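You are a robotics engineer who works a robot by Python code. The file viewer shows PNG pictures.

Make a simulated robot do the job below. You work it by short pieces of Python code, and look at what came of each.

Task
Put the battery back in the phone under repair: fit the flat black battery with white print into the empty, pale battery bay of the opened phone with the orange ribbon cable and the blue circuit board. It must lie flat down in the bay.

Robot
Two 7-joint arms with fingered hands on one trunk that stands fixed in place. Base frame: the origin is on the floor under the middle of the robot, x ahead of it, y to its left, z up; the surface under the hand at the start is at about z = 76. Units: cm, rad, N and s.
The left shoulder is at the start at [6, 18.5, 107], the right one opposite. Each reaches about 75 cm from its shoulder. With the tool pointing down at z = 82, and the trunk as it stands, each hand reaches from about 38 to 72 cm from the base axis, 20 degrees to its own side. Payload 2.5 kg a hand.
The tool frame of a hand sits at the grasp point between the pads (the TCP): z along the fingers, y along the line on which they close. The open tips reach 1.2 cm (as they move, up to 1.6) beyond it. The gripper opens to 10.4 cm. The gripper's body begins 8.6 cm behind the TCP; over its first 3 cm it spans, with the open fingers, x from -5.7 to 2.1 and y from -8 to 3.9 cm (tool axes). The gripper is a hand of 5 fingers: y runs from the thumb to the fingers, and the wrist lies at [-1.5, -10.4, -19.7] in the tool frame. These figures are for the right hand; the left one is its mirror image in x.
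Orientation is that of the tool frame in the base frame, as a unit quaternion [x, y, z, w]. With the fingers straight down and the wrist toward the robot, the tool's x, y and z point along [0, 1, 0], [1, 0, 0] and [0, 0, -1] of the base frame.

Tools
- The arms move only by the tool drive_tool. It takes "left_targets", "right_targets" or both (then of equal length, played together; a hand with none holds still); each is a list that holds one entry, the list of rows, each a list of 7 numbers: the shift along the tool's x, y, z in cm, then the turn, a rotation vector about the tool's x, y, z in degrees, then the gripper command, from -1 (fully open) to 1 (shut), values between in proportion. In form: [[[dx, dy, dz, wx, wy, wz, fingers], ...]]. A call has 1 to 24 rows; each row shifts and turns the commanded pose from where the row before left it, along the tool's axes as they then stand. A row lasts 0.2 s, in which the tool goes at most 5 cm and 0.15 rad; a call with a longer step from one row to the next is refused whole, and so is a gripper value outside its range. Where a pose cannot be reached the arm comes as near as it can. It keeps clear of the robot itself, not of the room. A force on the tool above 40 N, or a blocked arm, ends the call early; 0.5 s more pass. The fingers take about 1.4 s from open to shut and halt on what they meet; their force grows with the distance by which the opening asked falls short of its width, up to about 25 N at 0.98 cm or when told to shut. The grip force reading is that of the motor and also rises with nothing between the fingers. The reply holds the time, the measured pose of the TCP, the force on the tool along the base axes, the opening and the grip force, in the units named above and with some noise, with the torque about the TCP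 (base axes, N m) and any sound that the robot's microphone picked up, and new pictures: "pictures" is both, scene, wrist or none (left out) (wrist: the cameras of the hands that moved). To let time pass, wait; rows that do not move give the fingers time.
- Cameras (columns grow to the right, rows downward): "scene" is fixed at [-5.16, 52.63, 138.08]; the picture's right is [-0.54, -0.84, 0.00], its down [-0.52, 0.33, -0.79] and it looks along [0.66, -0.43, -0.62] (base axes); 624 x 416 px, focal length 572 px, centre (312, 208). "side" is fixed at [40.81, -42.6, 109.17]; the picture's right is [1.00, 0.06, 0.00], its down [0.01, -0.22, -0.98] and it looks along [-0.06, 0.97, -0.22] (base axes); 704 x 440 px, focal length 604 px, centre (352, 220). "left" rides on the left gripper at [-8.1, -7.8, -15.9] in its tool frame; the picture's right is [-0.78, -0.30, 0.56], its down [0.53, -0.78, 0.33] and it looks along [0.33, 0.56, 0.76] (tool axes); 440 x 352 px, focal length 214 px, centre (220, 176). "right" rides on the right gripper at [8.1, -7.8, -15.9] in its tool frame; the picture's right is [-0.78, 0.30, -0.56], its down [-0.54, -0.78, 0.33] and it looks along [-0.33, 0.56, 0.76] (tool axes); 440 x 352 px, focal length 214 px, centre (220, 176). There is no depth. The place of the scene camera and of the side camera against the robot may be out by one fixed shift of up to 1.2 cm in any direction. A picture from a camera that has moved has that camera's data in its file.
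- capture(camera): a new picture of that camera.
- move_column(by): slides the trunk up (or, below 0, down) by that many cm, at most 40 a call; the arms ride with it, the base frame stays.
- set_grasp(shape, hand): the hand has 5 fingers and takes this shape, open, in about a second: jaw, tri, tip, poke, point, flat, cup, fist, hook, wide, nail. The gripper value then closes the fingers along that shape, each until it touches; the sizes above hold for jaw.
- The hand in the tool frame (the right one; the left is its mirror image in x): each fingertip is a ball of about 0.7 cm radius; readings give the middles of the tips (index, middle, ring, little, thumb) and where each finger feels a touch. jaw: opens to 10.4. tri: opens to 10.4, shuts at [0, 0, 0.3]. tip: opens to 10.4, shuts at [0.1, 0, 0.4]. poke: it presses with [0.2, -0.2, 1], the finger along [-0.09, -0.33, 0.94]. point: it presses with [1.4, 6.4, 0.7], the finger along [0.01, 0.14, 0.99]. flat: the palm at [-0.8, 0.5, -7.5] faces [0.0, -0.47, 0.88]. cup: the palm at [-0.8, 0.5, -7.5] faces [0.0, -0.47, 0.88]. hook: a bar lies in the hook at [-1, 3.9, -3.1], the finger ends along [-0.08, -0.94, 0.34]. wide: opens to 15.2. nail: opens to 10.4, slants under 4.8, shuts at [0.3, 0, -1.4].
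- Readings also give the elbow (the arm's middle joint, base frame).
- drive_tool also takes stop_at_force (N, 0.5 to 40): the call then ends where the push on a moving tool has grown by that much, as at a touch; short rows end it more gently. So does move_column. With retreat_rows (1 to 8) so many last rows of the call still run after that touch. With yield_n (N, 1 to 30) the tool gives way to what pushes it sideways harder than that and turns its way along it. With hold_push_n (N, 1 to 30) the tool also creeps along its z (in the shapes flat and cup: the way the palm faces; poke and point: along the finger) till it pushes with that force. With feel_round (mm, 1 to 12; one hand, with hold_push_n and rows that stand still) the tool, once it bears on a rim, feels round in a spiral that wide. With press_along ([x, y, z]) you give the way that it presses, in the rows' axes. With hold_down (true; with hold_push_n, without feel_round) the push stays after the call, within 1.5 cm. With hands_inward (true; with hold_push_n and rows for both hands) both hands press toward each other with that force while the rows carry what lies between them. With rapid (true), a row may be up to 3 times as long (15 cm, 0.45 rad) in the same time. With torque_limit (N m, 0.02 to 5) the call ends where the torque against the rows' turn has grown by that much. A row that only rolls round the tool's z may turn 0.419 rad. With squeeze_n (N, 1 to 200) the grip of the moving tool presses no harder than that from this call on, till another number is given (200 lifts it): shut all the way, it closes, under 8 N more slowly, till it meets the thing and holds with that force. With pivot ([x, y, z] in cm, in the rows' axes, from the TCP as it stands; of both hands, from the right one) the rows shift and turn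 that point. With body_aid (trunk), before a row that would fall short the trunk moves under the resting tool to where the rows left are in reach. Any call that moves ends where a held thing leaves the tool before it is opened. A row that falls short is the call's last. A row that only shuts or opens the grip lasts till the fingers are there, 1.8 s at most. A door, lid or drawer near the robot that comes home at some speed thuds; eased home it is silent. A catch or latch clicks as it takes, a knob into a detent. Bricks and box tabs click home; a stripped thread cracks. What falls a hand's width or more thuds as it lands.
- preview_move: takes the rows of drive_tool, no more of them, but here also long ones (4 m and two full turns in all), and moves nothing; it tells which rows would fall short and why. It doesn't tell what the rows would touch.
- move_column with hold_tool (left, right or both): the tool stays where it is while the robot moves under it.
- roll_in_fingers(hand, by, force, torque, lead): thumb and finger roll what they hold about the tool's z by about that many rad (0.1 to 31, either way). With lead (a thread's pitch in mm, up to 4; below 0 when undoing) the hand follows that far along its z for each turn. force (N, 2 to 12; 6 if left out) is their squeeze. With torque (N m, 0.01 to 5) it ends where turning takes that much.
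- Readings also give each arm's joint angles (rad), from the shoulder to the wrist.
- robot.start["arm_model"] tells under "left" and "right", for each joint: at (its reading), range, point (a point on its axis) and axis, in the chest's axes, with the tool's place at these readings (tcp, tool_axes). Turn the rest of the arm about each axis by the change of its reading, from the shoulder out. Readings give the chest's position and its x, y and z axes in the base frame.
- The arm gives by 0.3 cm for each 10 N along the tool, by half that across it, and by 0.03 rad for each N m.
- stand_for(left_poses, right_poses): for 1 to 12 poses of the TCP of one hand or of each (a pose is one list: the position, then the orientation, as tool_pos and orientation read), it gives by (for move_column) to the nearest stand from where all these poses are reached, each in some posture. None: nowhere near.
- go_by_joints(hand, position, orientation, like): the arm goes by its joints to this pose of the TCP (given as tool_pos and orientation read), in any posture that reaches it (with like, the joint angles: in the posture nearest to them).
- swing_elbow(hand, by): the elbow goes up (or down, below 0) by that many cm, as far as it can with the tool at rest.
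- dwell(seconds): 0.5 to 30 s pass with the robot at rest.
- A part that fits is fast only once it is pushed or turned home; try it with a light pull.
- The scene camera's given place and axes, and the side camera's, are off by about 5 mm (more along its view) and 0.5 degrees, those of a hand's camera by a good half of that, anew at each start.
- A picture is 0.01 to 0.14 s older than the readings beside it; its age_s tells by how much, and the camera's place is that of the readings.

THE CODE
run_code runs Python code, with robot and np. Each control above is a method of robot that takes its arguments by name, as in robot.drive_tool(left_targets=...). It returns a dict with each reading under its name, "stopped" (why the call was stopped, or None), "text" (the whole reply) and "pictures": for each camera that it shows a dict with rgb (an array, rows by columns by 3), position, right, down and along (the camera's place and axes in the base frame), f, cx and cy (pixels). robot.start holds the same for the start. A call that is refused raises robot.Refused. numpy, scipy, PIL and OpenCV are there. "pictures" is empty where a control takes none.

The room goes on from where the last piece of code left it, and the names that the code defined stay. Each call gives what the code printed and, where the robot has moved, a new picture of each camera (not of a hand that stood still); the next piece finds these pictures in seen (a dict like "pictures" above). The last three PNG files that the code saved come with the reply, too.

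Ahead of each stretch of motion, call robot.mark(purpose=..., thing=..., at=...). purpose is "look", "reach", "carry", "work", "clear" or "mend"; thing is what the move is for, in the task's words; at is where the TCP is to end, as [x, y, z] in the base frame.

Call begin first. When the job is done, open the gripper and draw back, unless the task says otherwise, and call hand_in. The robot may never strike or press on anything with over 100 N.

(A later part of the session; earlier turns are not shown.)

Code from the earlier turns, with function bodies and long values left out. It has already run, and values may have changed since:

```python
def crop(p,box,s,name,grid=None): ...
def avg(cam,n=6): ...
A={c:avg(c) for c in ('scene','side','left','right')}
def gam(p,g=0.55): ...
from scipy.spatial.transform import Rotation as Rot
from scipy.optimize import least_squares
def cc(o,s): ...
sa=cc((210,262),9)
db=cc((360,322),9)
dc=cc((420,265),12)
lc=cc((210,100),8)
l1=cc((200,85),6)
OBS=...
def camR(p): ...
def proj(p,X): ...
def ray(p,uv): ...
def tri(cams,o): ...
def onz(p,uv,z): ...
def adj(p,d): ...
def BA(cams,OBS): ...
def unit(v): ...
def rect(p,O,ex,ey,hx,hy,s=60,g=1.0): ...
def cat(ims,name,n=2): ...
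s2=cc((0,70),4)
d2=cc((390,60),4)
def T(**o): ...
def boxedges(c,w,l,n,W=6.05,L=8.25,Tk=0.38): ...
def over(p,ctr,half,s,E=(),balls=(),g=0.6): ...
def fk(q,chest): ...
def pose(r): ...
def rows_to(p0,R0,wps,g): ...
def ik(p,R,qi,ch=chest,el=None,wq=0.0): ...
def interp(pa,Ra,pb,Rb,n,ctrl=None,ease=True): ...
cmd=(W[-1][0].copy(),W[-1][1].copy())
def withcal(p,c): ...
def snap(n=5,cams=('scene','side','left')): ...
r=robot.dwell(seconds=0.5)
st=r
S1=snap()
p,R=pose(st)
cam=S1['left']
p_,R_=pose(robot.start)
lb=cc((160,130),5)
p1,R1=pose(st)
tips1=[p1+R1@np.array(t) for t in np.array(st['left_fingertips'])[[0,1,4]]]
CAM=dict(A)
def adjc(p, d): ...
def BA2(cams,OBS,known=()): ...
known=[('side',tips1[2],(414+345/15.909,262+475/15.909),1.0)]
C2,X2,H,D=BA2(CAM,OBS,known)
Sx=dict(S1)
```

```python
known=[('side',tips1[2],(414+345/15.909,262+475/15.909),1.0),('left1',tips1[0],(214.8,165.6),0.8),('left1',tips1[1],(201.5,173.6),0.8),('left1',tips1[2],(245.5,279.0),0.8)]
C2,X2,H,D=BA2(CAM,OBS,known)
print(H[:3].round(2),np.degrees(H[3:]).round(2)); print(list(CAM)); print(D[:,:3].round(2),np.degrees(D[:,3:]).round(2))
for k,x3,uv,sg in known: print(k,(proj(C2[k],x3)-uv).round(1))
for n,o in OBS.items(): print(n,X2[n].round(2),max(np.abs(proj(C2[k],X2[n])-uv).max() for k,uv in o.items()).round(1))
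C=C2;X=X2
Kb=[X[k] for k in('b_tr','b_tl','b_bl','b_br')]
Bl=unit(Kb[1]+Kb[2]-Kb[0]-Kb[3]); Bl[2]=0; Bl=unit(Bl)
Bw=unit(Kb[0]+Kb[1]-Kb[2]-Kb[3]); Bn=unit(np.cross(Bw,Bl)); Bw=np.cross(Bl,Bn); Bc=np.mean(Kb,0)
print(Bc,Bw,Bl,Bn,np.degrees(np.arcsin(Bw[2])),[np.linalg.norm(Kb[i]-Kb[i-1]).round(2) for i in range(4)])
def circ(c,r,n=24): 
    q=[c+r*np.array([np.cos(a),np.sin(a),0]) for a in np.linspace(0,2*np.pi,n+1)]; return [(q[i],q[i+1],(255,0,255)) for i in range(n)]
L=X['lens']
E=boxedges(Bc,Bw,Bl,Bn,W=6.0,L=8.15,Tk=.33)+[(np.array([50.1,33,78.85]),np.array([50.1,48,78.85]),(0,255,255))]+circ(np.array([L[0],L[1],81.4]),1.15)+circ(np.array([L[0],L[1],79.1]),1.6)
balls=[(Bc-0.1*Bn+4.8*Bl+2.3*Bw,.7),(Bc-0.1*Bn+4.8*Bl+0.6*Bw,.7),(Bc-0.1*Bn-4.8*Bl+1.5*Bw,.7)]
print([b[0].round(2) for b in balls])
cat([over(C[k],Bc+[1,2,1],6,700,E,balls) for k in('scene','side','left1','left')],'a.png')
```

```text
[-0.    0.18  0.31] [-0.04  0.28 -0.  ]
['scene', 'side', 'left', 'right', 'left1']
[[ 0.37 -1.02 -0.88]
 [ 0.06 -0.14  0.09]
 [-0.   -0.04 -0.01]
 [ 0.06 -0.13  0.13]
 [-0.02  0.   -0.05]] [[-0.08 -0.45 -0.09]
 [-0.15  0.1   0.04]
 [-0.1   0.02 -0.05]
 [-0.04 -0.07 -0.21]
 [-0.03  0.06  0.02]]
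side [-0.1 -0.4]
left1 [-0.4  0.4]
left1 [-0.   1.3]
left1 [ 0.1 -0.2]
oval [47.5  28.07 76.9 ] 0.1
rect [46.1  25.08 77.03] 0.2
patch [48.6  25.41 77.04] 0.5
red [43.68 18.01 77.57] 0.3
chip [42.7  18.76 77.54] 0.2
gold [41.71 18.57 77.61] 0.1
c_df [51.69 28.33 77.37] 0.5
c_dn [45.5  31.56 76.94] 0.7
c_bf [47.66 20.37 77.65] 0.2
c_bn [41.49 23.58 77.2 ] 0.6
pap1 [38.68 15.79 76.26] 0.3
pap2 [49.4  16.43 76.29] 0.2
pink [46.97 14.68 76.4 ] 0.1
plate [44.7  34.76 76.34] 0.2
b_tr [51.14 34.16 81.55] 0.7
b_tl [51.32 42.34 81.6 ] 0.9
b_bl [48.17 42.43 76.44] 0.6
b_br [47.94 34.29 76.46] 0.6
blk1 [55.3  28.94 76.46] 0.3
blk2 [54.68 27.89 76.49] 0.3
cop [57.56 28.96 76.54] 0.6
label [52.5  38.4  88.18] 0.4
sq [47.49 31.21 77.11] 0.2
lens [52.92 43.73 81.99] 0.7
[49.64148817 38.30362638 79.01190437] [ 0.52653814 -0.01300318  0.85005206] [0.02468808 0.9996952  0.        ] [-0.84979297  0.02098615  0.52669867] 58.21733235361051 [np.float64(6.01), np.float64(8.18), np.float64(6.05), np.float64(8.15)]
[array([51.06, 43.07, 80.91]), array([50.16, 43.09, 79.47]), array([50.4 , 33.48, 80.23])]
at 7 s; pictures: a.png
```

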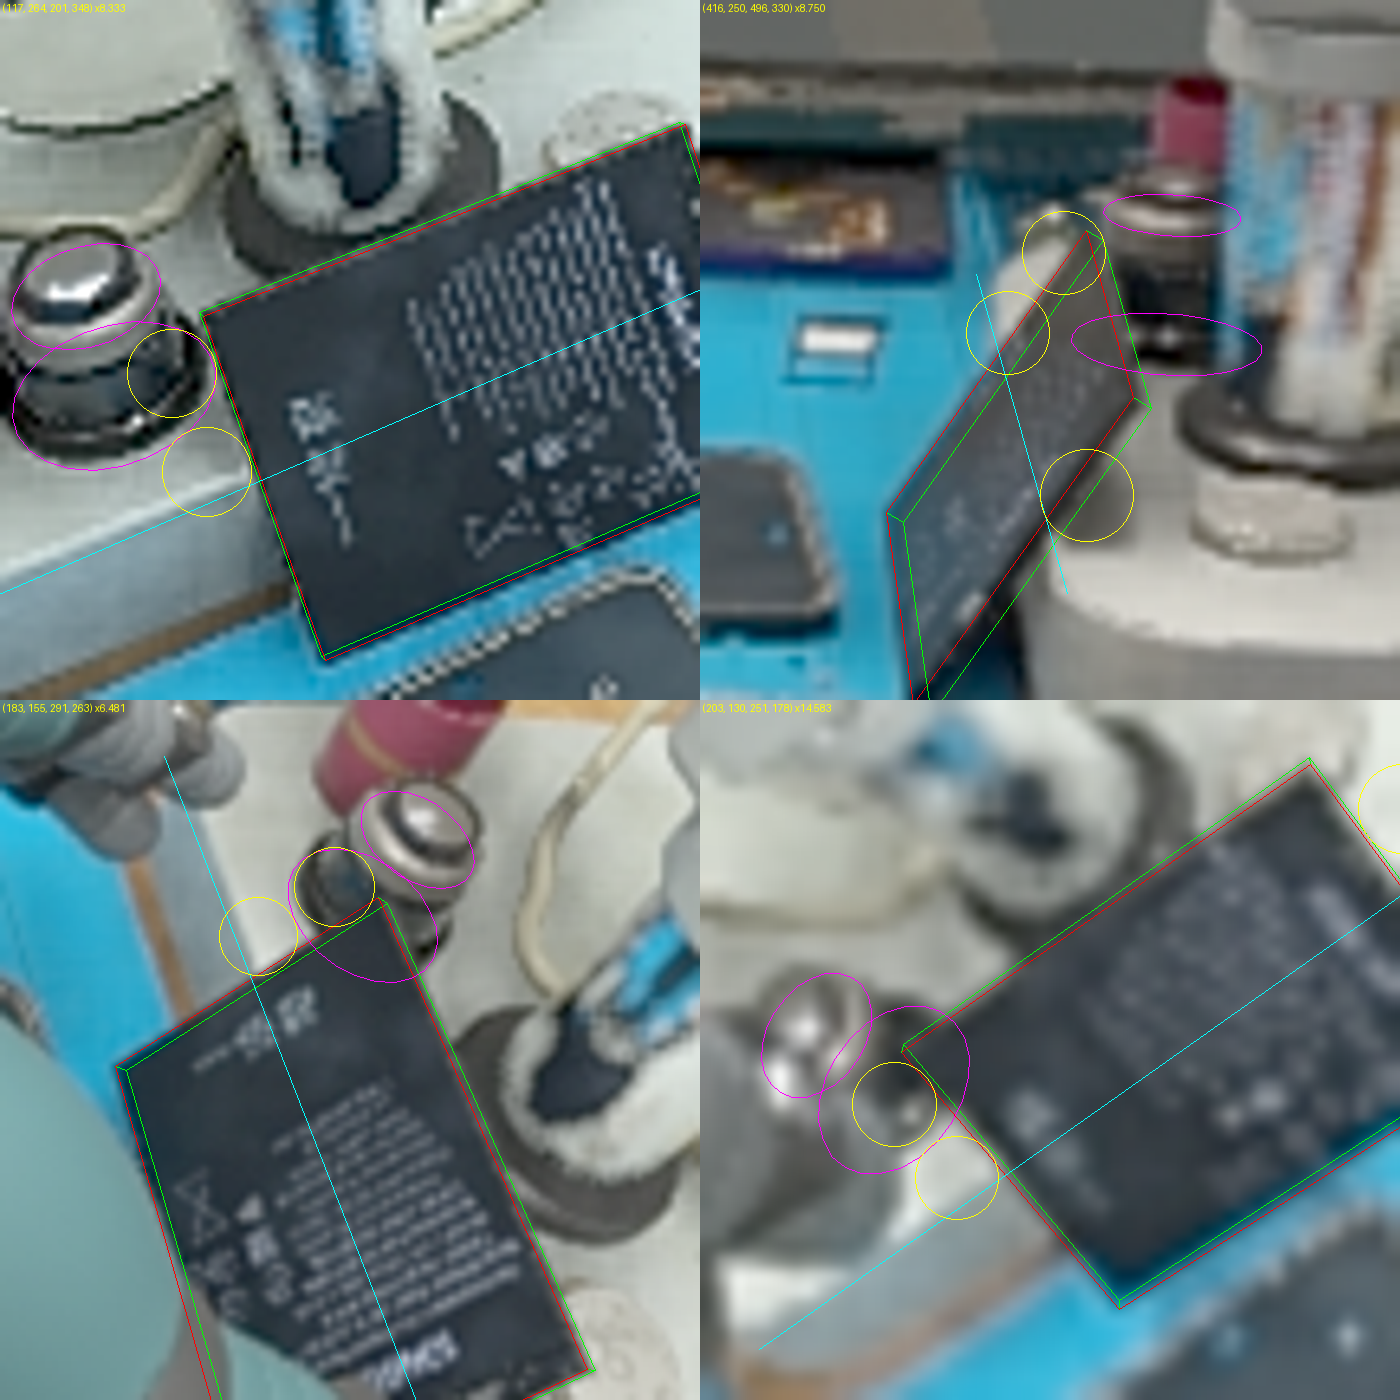

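```python
def show(r,keys=('t','stopped','left_tool_pos','left_orientation','left_force','left_moment','left_width','left_finger_force','left_fingertips','left_joint angles','left_elbow')):
    for k in keys: print(k,r.get(k))
    for k in r:
        if 'touch' in k or 'sound' in k or 'feel' in k: print(k,r[k])
def err(r):
    p,R=pose(r); print('err',(p-cmd[0]).round(2),'tool',(R.T@(p-cmd[0])).round(2),np.degrees(Rot.from_matrix(cmd[1].T@R).as_rotvec()).round(2))
Rg=np.array([-Bw,Bl,-Bn]).T@Rot.from_rotvec([np.radians(-1.0),0,0]).as_matrix()
pg=Bc+1.62*Bw+0.29*Bn
for t in ([-0.76,4.85,.47],[.98,4.85,.43],[.05,-4.85,.33]):
    w=pg+Rg@t; print(w.round(2),(np.array([Bw,Bl,Bn])@(w-Bc)).round(2))
robot.mark(purpose='reach',thing='battery',at=[float(x) for x in pg])
r=robot.swing_elbow(hand='left',by=-8); st=r; show(r); err(r)
```

```text
[51.1  43.13 80.98] [ 2.38  4.86 -0.1 ]
[50.15 43.15 79.53] [ 0.64  4.86 -0.06]
[50.45 33.44 80.28] [ 1.57 -4.84 -0.12]
t 8.3
stopped None
left_tool_pos [47.03, 38.52, 82.63]
left_orientation [0.012, 0.873, -0.004, 0.488]
left_force [-0.4, -0.6, 0.6]
left_moment [-0.01, -0.02, 0.0]
left_width 9.2
left_finger_force 0.1
left_fingertips [[-0.76, 5.35, 0.42], [0.98, 5.39, 0.41], [2.54, -0.78, -5.53], [3.64, -0.8, -6.19], [0.05, -5.37, 0.27]]
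left_joint angles [-0.084, 1.005, -0.239, 2.115, -0.194, -1.323, 2.627]
left_elbow [6.67, 41.08, 92.15]
err [-0.1  -0.21  0.27] tool [-0.18 -0.21 -0.22] [-0.1   0.03  0.26]
at 8 s; pictures: scene, side
```

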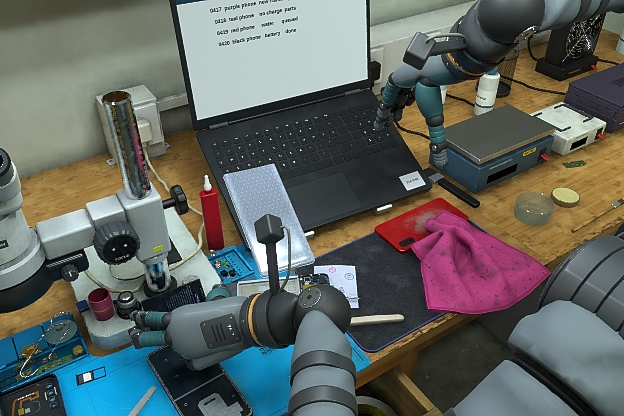

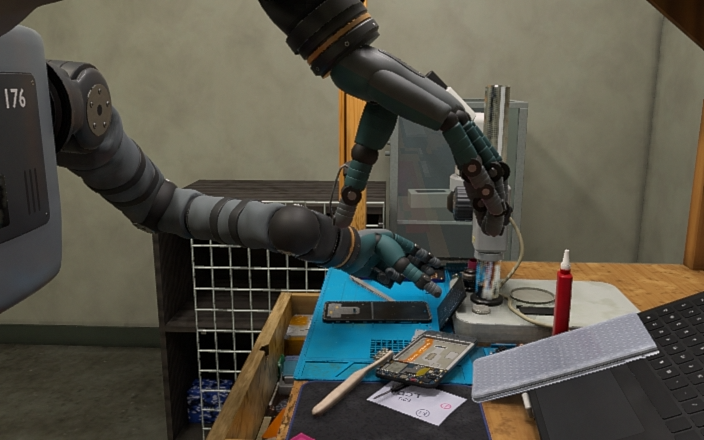

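```python
cmd=pose(st)
def go(p1,R1,n,g,ctrl=None,**kw):
    global cmd,st
    W=interp(cmd[0],cmd[1],np.array(p1,float),R1,n,ctrl)
    r=robot.drive_tool(left_targets=[rows_to(cmd[0],cmd[1],W,g)],**kw); st=r
    cmd=(W[-1][0].copy(),W[-1][1].copy()); show(r); err(r); return r
r=go(pg+1.0*Bn,Rg,4,-0.8)
def cal(S):
    S=dict(S)
    for c in S:
        S[c]=adjc(S[c],H) if c=='left' else withcal(S[c],c) if c in('scene','side') else S[c]
    return S
def tipsW(r):
    p,R=pose(r); return [p+R@np.array(t) for t in np.array(r['left_fingertips'])[[0,1,4]]]
S2=cal(snap())
E=boxedges(Bc,Bw,Bl,Bn,W=6.0,L=8.15,Tk=.33)
cat([over(S2[k],Bc+[0.5,0,1],6.5,700,E,[(t,.7) for t in tipsW(st)]) for k in('scene','side','left')],'a.png')
print([(np.array([Bw,Bl,Bn])@(w-Bc)).round(2) for w in tipsW(st)])
```

```text
t 9.7
stopped None
left_tool_pos [49.43, 38.47, 81.15]
left_orientation [0.005, 0.872, 0.002, 0.489]
left_force [0.6, 0.0, 0.0]
left_moment [-0.03, 0.03, 0.02]
left_width 9.2
left_finger_force 0.1
left_fingertips [[-0.76, 5.35, 0.42], [0.98, 5.39, 0.41], [2.54, -0.78, -5.53], [3.64, -0.8, -6.19], [0.05, -5.37, 0.27]]
left_joint angles [0.038, 0.902, -0.319, 1.988, -0.253, -1.295, 2.588]
left_elbow [8.66, 39.35, 90.05]
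err [0.03 0.16 0.08] tool [-0.08  0.16 -0.02] [-0.13 -0.34 -0.13]
[array([2.45, 5.52, 1.  ]), array([0.71, 5.56, 1.  ]), array([ 1.67, -5.2 ,  0.93])]
at 10 s; pictures: scene, left, side, a.png
```

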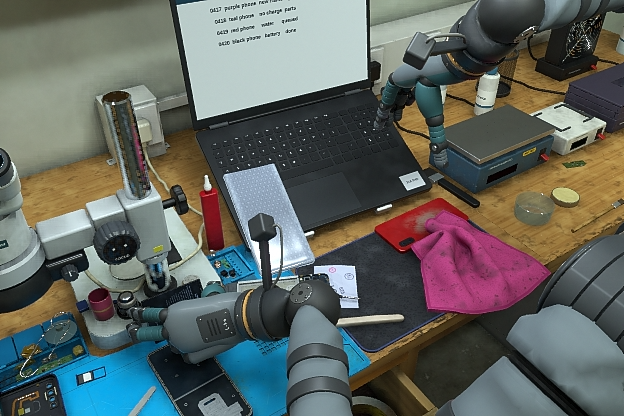

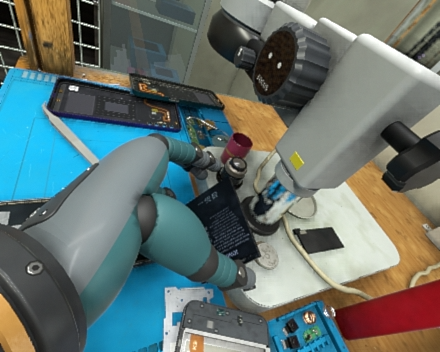

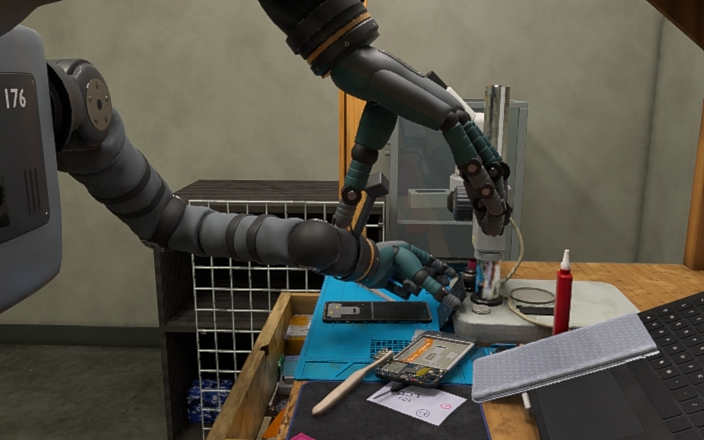

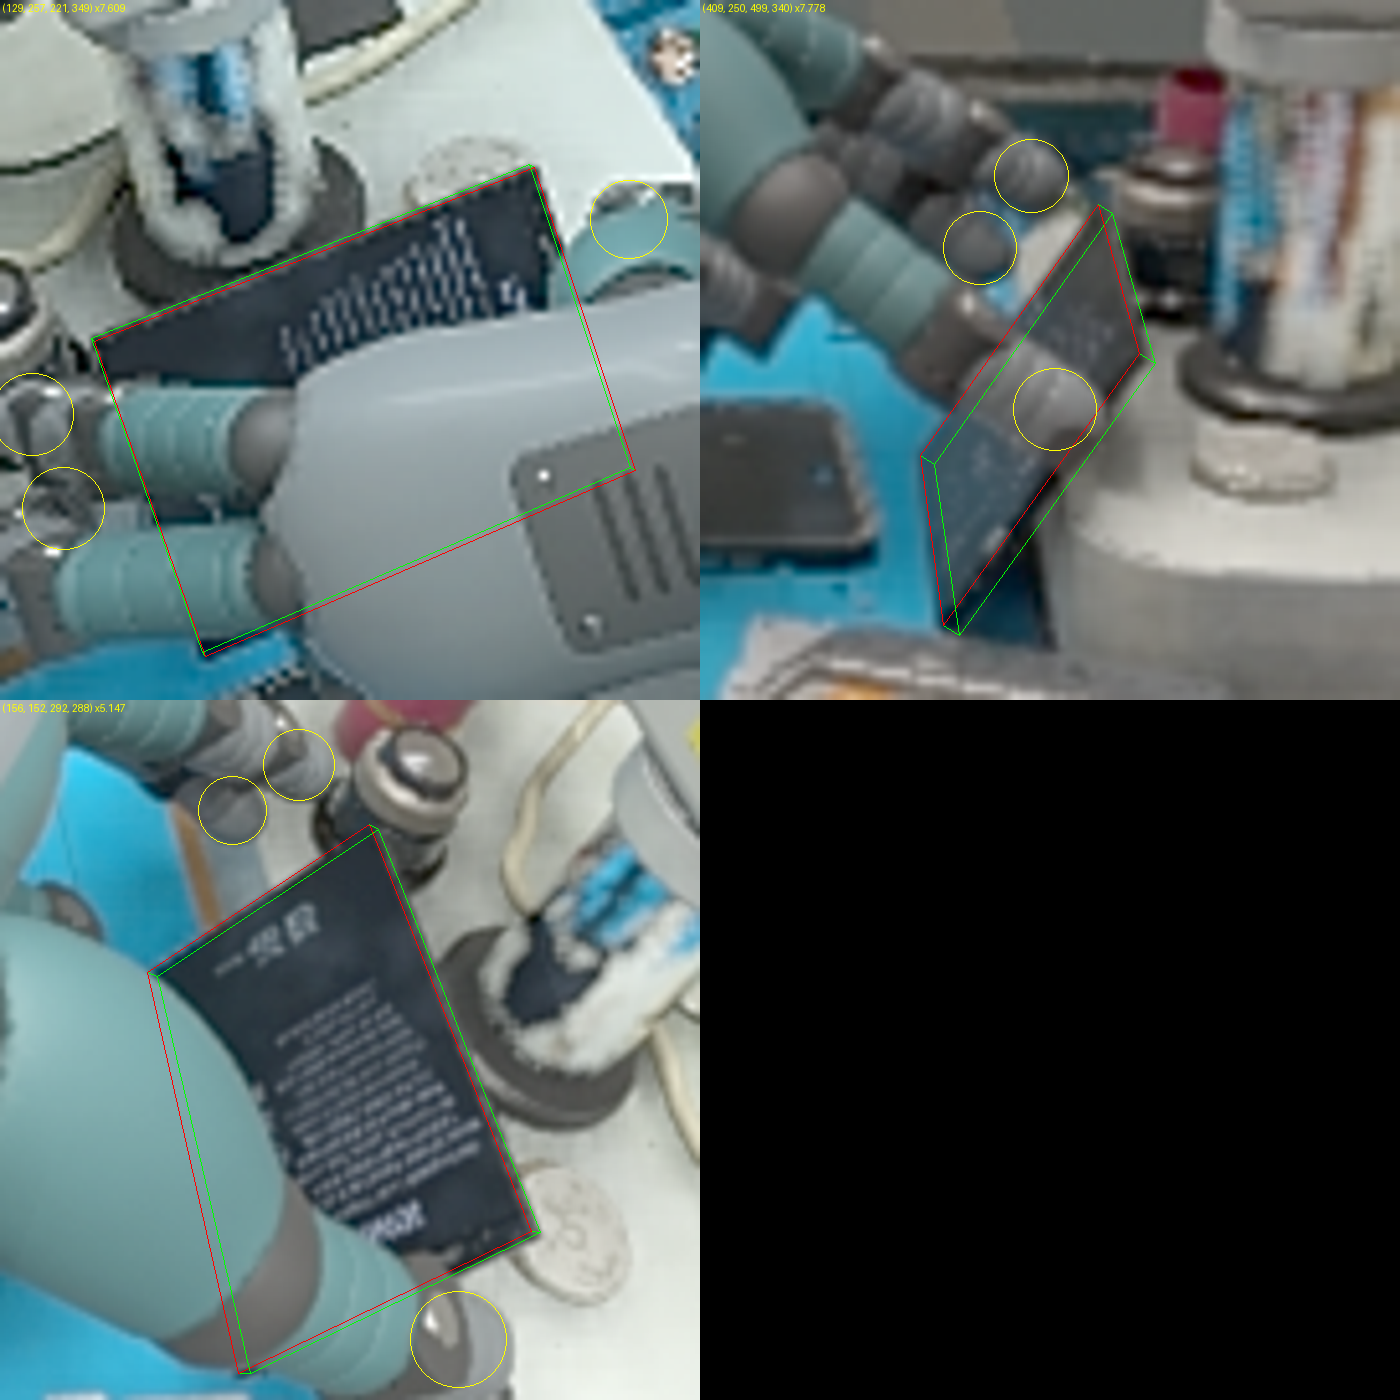

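```python
r=go(pg-0.2*Bl-0.06*Bw-0.08*Bn,Rg,3,-0.8,stop_at_force=3)
S3=cal(snap())
cat([over(S3[k],Bc+[0.5,0,1],6.5,700,E,[(t,.7) for t in tipsW(st)]) for k in('scene','side','left')],'a.png')
print([(np.array([Bw,Bl,Bn])@(w-Bc)).round(2) for w in tipsW(st)])
print(r['text'])
```

```text
t 10.8
stopped stopped in row 3 (left hand): the force on the tool changed by as much as was asked; the commanded pose now lies on the row's line, as far along as the tool got
left_tool_pos [49.86, 38.37, 80.81]
left_orientation [0.005, 0.873, 0.003, 0.488]
left_force [-0.6, 0.9, 0.2]
left_moment [0.0, 0.02, 0.03]
left_width 9.11
left_finger_force 0.0
left_fingertips [[-0.76, 5.35, 0.42], [0.98, 5.39, 0.41], [2.54, -0.78, -5.53], [3.64, -0.8, -6.19], [0.05, -5.37, 0.27]]
left_joint angles [0.054, 0.885, -0.328, 1.965, -0.262, -1.288, 2.58]
left_elbow [8.77, 39.13, 89.36]
left_touch [None, [1.16, 5.63, 1.15], None, None, None]
err [-0.42  0.28  0.36] tool [-0.08  0.28 -0.55] [-0.23 -0.18 -0.08]
[array([2.4 , 5.43, 0.46]), array([0.66, 5.47, 0.46]), array([ 1.6 , -5.29,  0.38])]
t: 10.8
left_tool_pos: [49.86, 38.37, 80.81]
left_orientation: [0.005, 0.873, 0.003, 0.488]
left_force: [-0.6, 0.9, 0.2]
left_moment: [0.0, 0.02, 0.03]
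left_width: 9.11
left_finger_force: 0.0
left_shape: tri
left_fingertips: [[-0.76, 5.35, 0.42], [0.98, 5.39, 0.41], [2.54, -0.78, -5.53], [3.64, -0.8, -6.19], [0.05, -5.37, 0.27]]
left_touch: [-, [1.16, 5.63, 1.15], -, -, -]
left_joint angles: [0.054, 0.885, -0.328, 1.965, -0.262, -1.288, 2.58]
left_elbow: [8.77, 39.13, 89.36]
right_tool_pos: [42.94, 5.64, 98.46]
right_orientation: [0.708, 0.706, -0.001, -0.001]
right_force: [-0.2, -0.1, 0.5]
right_moment: [0.02, -0.04, 0.01]
right_width: 10.36
right_finger_force: 0.1
right_shape: jaw
right_fingertips: [[0.64, 5.82, 0.27], [-1.06, 5.88, 0.37], [-2.85, 5.88, -0.03], [-4.3, 5.67, -1.9], [0.0, -5.87, 0.12]]
right_joint angles: [1.963, 0.19, -1.555, 1.778, -1.822, 1.59, -1.557]
right_elbow: [30.65, -21.81, 117.57]
left joints allow a turn about the tool's z of: [3.142, -2.094]
trunk travel left (down, up): [-62.5, 22.5]
chest position: [0.26, 0.12, 107.09]
chest axes: [[1.0, -0.0001, -0.0031], [0.0001, 1.0, -0.0018], [0.0031, 0.0018, 1.0]]
stopped in row 3 (left hand): the force on the tool changed by as much as was asked; the commanded pose now lies on the row's line, as far along as the tool got
at 11 s; pictures: scene, left, side, a.png
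```

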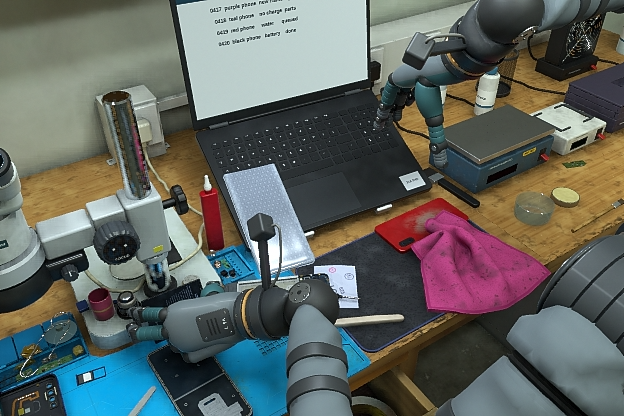

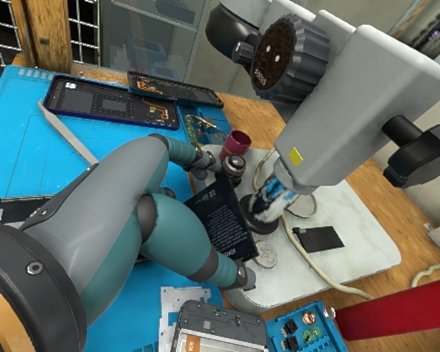

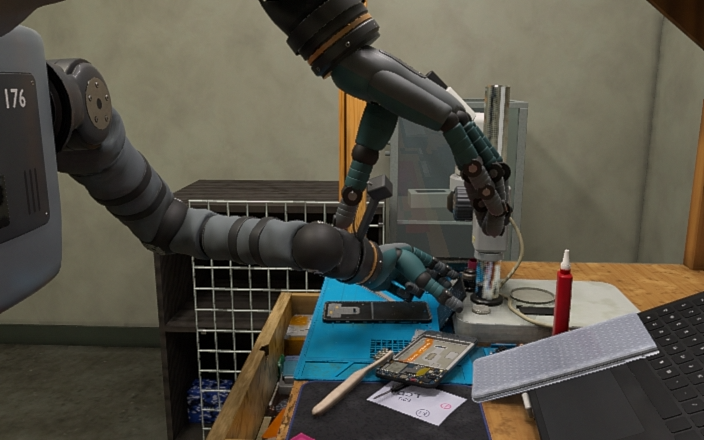

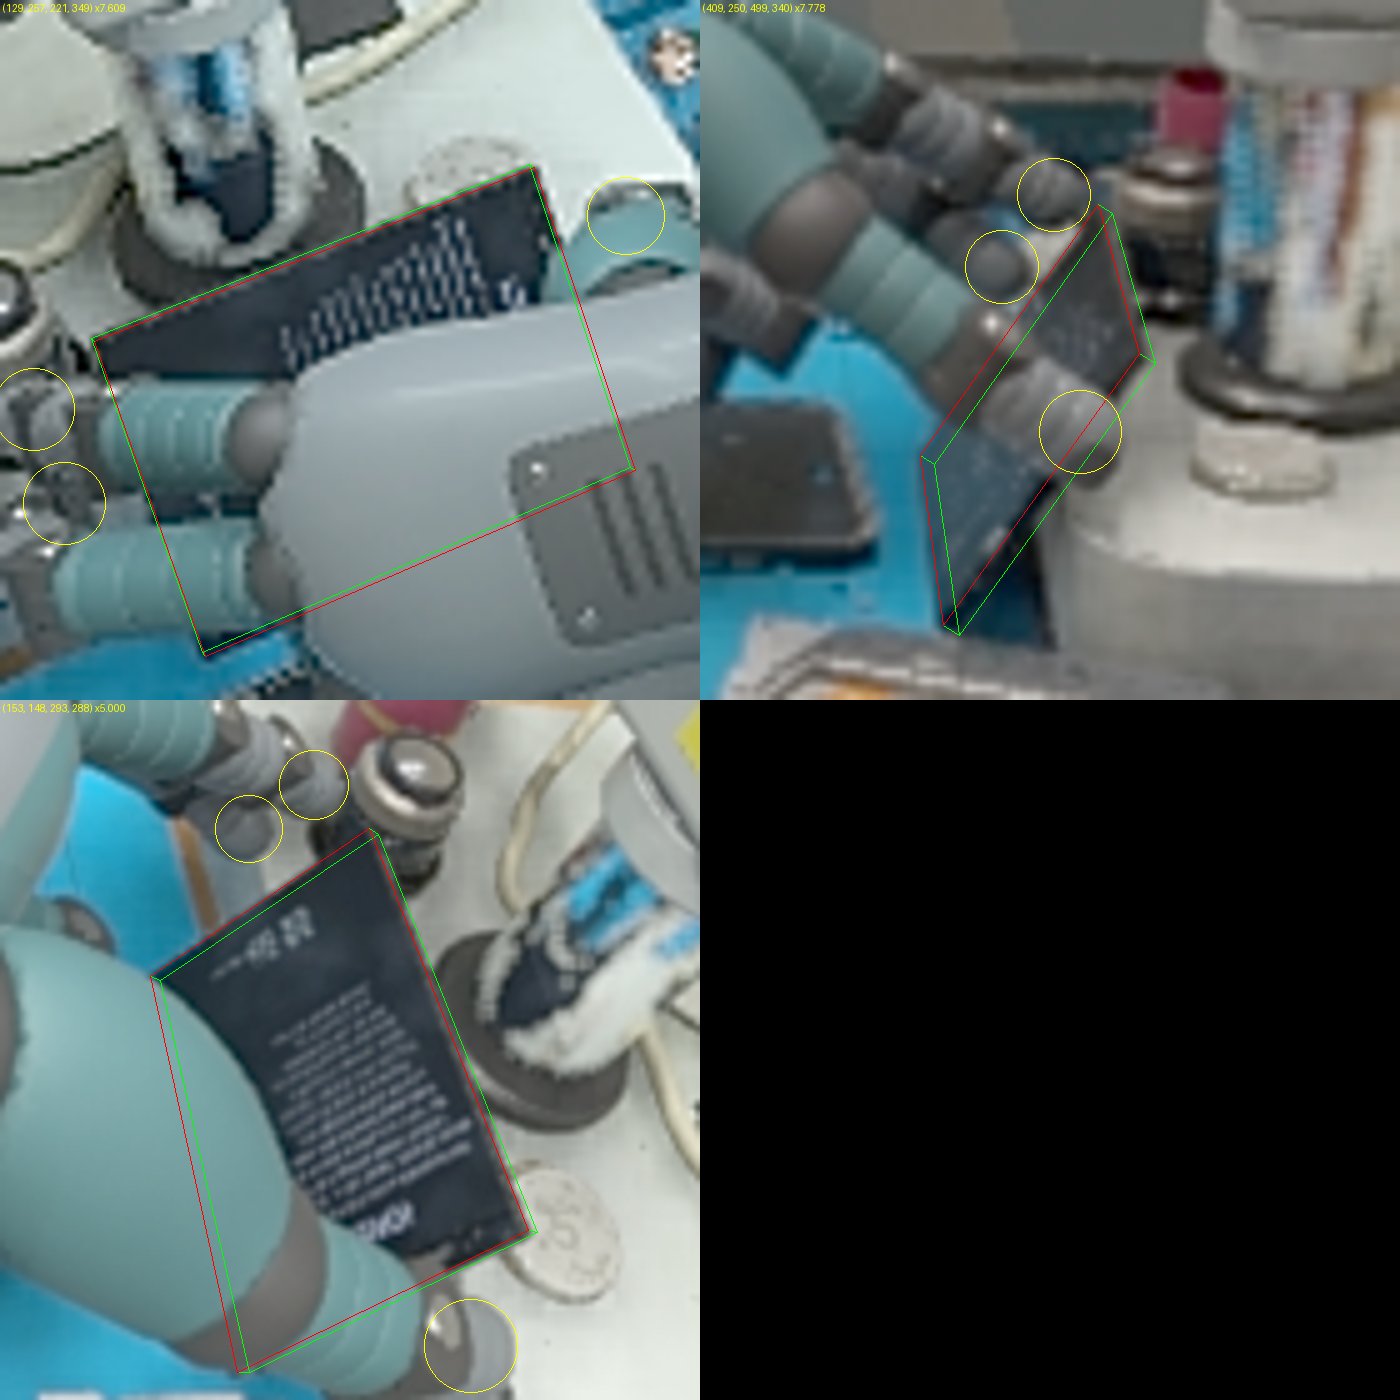

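```python
a=pg+1.0*Bn; b=pg-0.2*Bl-0.06*Bw-0.08*Bn
cmd=(a+(b-a)*0.5,Rg); err(st)
robot.mark(purpose='mend',thing='battery',at=[float(x) for x in cmd[0]+2*Bn])
r=go(cmd[0]+2.0*Bn-0.1*Bl-0.2*Bw,Rg,3,-0.8)
r=robot.set_grasp(shape='tip',hand='left'); st=r; show(r); err(r)
print([(np.array([Bw,Bl,Bn])@(w-Bc)).round(2) for w in tipsW(st)])
```

```text
err [0.02 0.17 0.05] tool [-0.05  0.17 -0.01] [-0.23 -0.18 -0.08]
t 11.9
stopped None
left_tool_pos [48.16, 38.27, 81.73]
left_orientation [0.005, 0.872, 0.001, 0.49]
left_force [0.2, 0.0, -0.4]
left_moment [-0.02, -0.01, 0.01]
left_width 9.1
left_finger_force 0.0
left_fingertips [[-0.76, 5.35, 0.42], [0.98, 5.39, 0.41], [2.54, -0.78, -5.53], [3.64, -0.8, -6.19], [0.05, -5.37, 0.27]]
left_joint angles [-0.023, 0.925, -0.279, 2.061, -0.248, -1.328, 2.592]
left_elbow [7.68, 39.62, 90.27]
err [0.13 0.13 0.09] tool [-0.14  0.13  0.06] [-0.03 -0.44 -0.19]
t 12.8
stopped None
left_tool_pos [48.11, 38.3, 81.74]
left_orientation [0.005, 0.872, 0.003, 0.489]
left_force [0.8, -0.4, -0.1]
left_moment [-0.04, 0.05, 0.01]
left_width 9.23
left_finger_force 0.0
left_fingertips [[-0.07, 5.96, 0.29], [0.93, -0.34, -4.56], [2.54, -0.78, -5.53], [3.64, -0.8, -6.19], [-0.03, -5.9, 0.21]]
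left_joint angles [-0.024, 0.927, -0.278, 2.063, -0.246, -1.328, 2.594]
left_elbow [7.32, 39.94, 90.49]
err [0.08 0.16 0.1 ] tool [-0.12  0.16  0.02] [-0.23 -0.34 -0.08]
[array([1.58, 5.92, 2.58]), array([ 0.56, -0.48,  7.28]), array([ 1.55, -5.94,  2.4 ])]
at 13 s; pictures: scene, left, side
```

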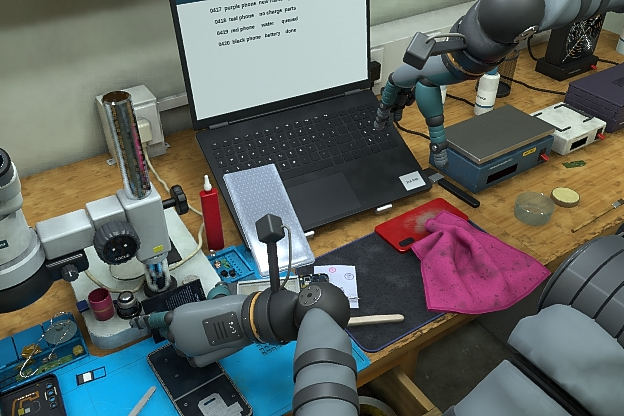

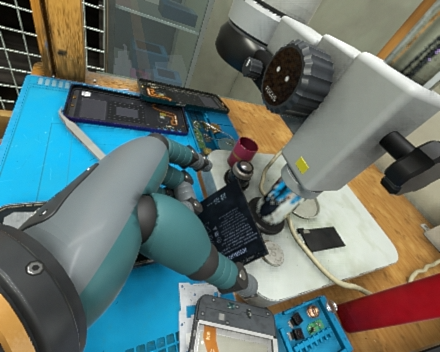

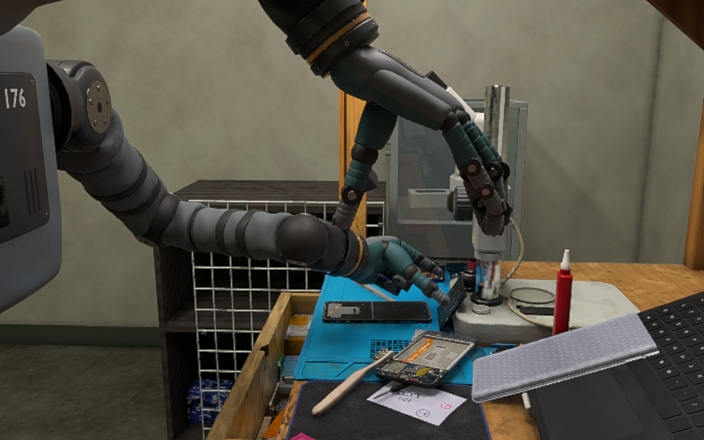

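```python
Rg=np.array([-Bw,Bl,-Bn]).T@Rot.from_rotvec([np.radians(-0.5),0,0]).as_matrix()
tgt=cmd[0]-2.45*Bn+0.08*Bw-0.03*Bl
robot.mark(purpose='reach',thing='battery',at=[float(x) for x in tgt])
r=go(tgt,Rg,6,[-0.9,-0.8,-0.8,-0.8,-0.8,-0.8],stop_at_force=3)
S3=cal(snap())
def tipsW(r):
    p,R=pose(r); return [p+R@np.array(t) for t in np.array(r['left_fingertips'])[[0,4]]]
cat([over(S3[k],Bc+[0.5,0,1],6.5,700,E,[(t,.7) for t in tipsW(st)]) for k in('scene','side','left')],'a.png')
print([(np.array([Bw,Bl,Bn])@(w-Bc)).round(2) for w in tipsW(st)])
```

```text
t 15.4
stopped None
left_tool_pos [50.03, 38.37, 80.46]
left_orientation [0.009, 0.873, -0.001, 0.488]
left_force [0.5, -0.6, 0.4]
left_moment [-0.03, -0.01, 0.03]
left_width 9.27
left_finger_force 0.0
left_fingertips [[-0.05, 5.42, 0.29], [0.96, -0.44, -4.74], [2.54, -0.78, -5.53], [3.64, -0.8, -6.19], [0.04, -5.42, 0.29]]
left_joint angles [0.054, 0.871, -0.321, 1.955, -0.264, -1.269, 2.566]
left_elbow [8.94, 38.76, 89.55]
err [-0.12  0.31  0.04] tool [ 0.04  0.31 -0.13] [-0.1  -0.19  0.1 ]
[array([1.5, 5.5, 0.2]), array([ 1.39, -5.34,  0.09])]
at 15 s; pictures: scene, left, side, a.png
```

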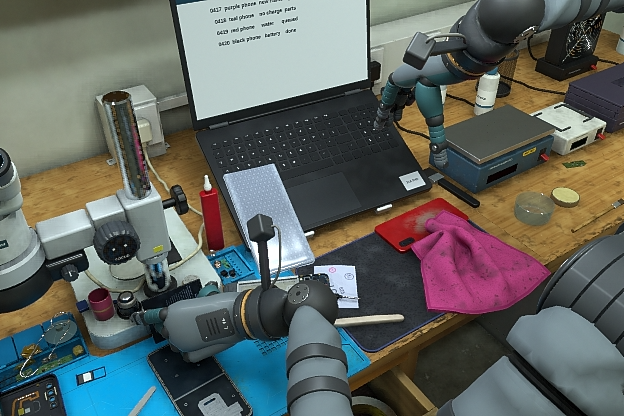

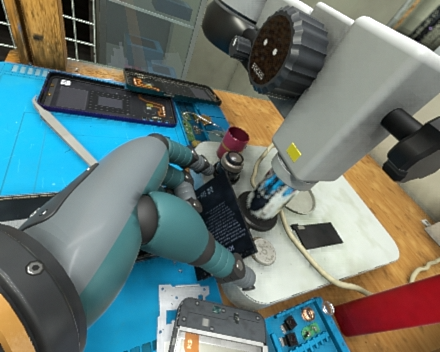

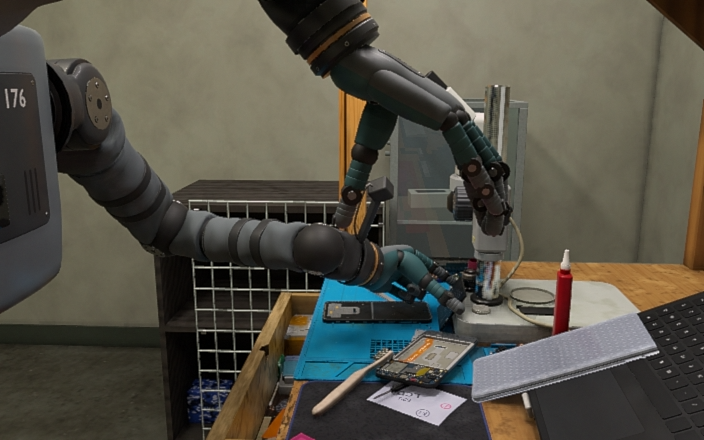

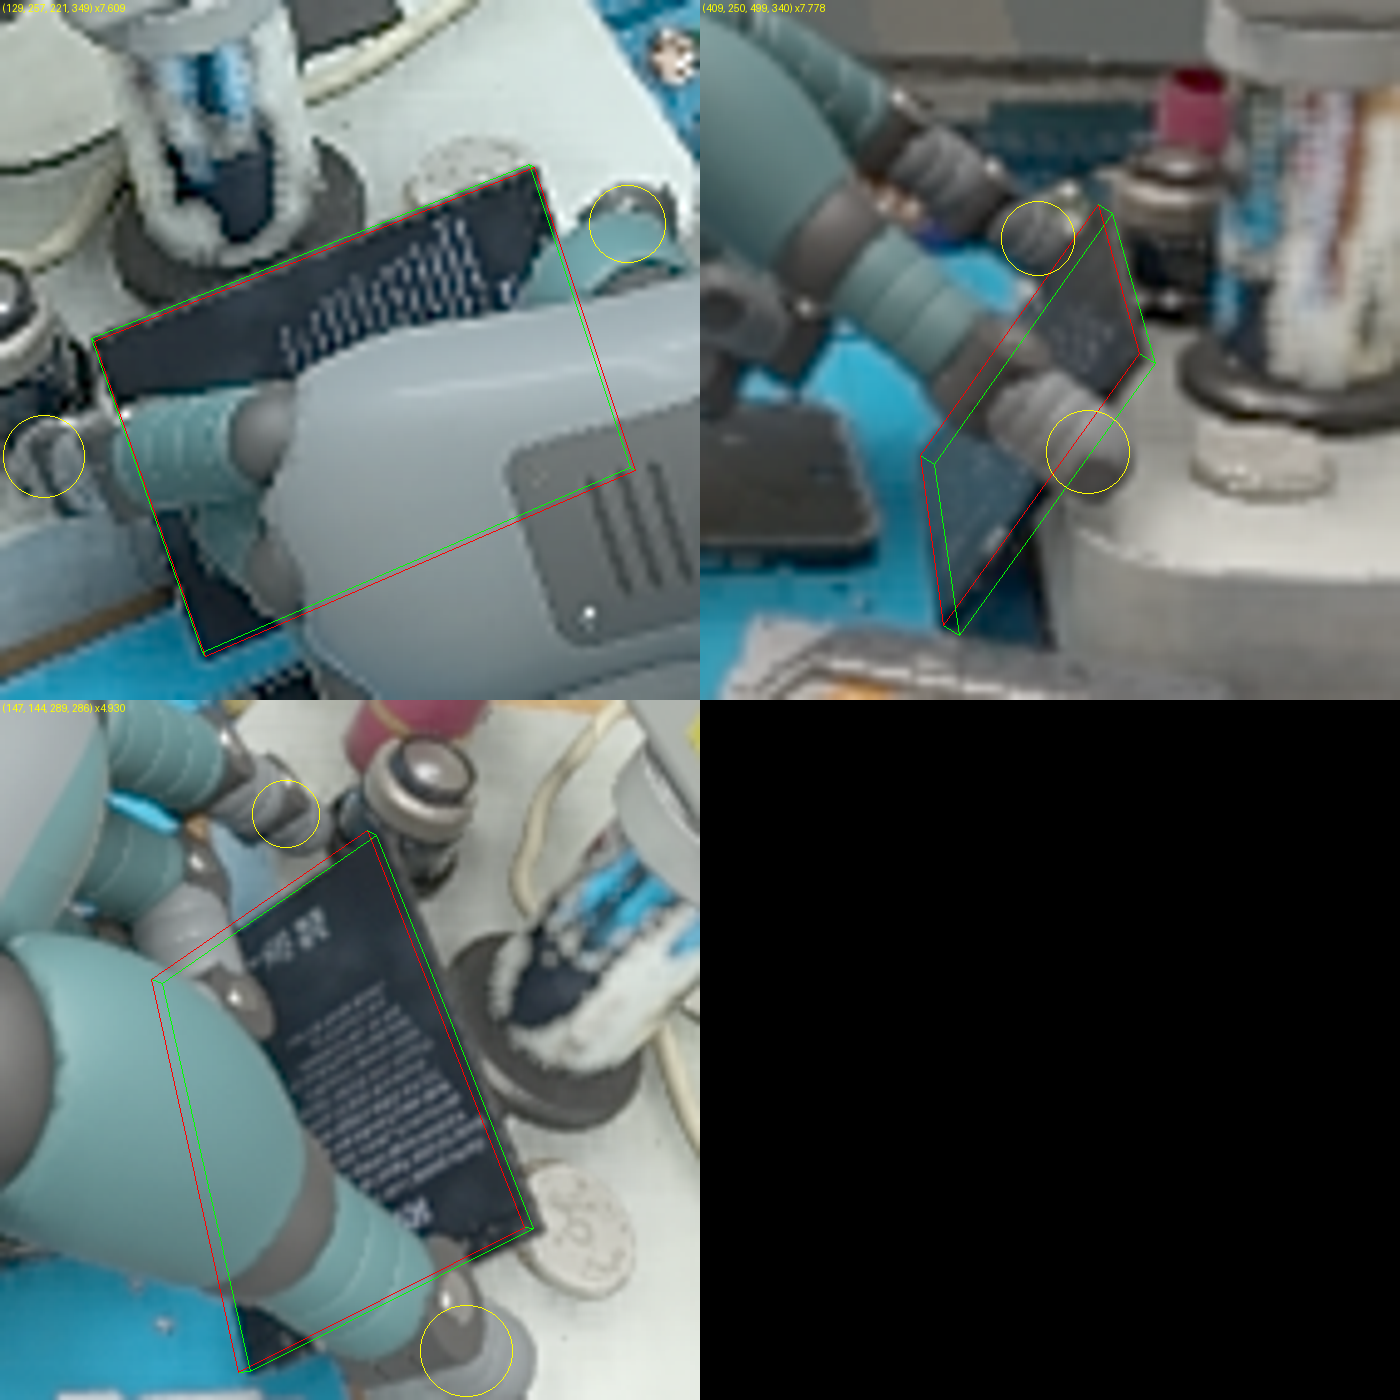

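```python
r=go(cmd[0]-0.24*Bn-0.1*Bl+0.05*Bw,Rg,2,-0.8,stop_at_force=3)
print([(np.array([Bw,Bl,Bn])@(w-Bc)).round(2) for w in tipsW(st)])
if r['stopped'] is None and not any(t is not None for t in r.get('left_touch',[None])):
    r=robot.drive_tool(left_targets=[[[0,0,0,0,0,0,1],[0,0,0,0,0,0,1]]],squeeze_n=10); st=r; show(r); err(r)
S4=cal(snap())
cat([over(S4[k],Bc+[0.5,0,1],6.5,700,E,[(t,.7) for t in tipsW(st)]) for k in('scene','side','left')],'a.png')
print([(np.array([Bw,Bl,Bn])@(w-Bc)).round(2) for w in tipsW(st)])
```

```text
t 16.2
stopped None
left_tool_pos [50.27, 38.16, 80.24]
left_orientation [0.009, 0.872, -0.001, 0.489]
left_force [-0.8, 0.0, -0.9]
left_moment [0.01, 0.0, -0.01]
left_width 9.13
left_finger_force 0.1
left_fingertips [[-0.05, 5.42, 0.29], [0.96, -0.44, -4.74], [2.54, -0.78, -5.53], [3.64, -0.8, -6.19], [-0.02, -5.53, 0.4]]
left_joint angles [0.065, 0.86, -0.328, 1.944, -0.269, -1.265, 2.562]
left_elbow [9.15, 38.52, 88.98]
err [-0.11  0.2  -0.1 ] tool [ 0.14  0.2  -0.05] [-0.1  -0.34  0.1 ]
[array([ 1.44,  5.29, -0.12]), array([ 1.39, -5.65, -0.35])]
t 17.9
stopped None
left_tool_pos [50.26, 38.17, 80.23]
left_orientation [0.008, 0.873, -0.001, 0.488]
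left_force [-1.0, 0.0, 0.1]
left_moment [0.0, 0.01, 0.0]
left_width 8.13
left_finger_force 10.2
left_fingertips [[0.0, 4.56, 0.37], [0.91, -0.26, -5.44], [2.51, -0.66, -6.35], [3.61, -0.71, -6.89], [-0.01, -4.71, 0.23]]
left_joint angles [0.065, 0.86, -0.326, 1.944, -0.269, -1.265, 2.562]
left_elbow [9.15, 38.52, 88.98]
left_touch [[0.02, 4.24, 0.34], None, None, None, [-0.03, -4.13, 0.28]]
err [-0.12  0.21 -0.11] tool [ 0.16  0.21 -0.05] [-0.16 -0.19  0.  ]
[array([ 1.36,  4.45, -0.2 ]), array([ 1.37, -4.83, -0.17])]
at 18 s; pictures: scene, left, side, a.png
```

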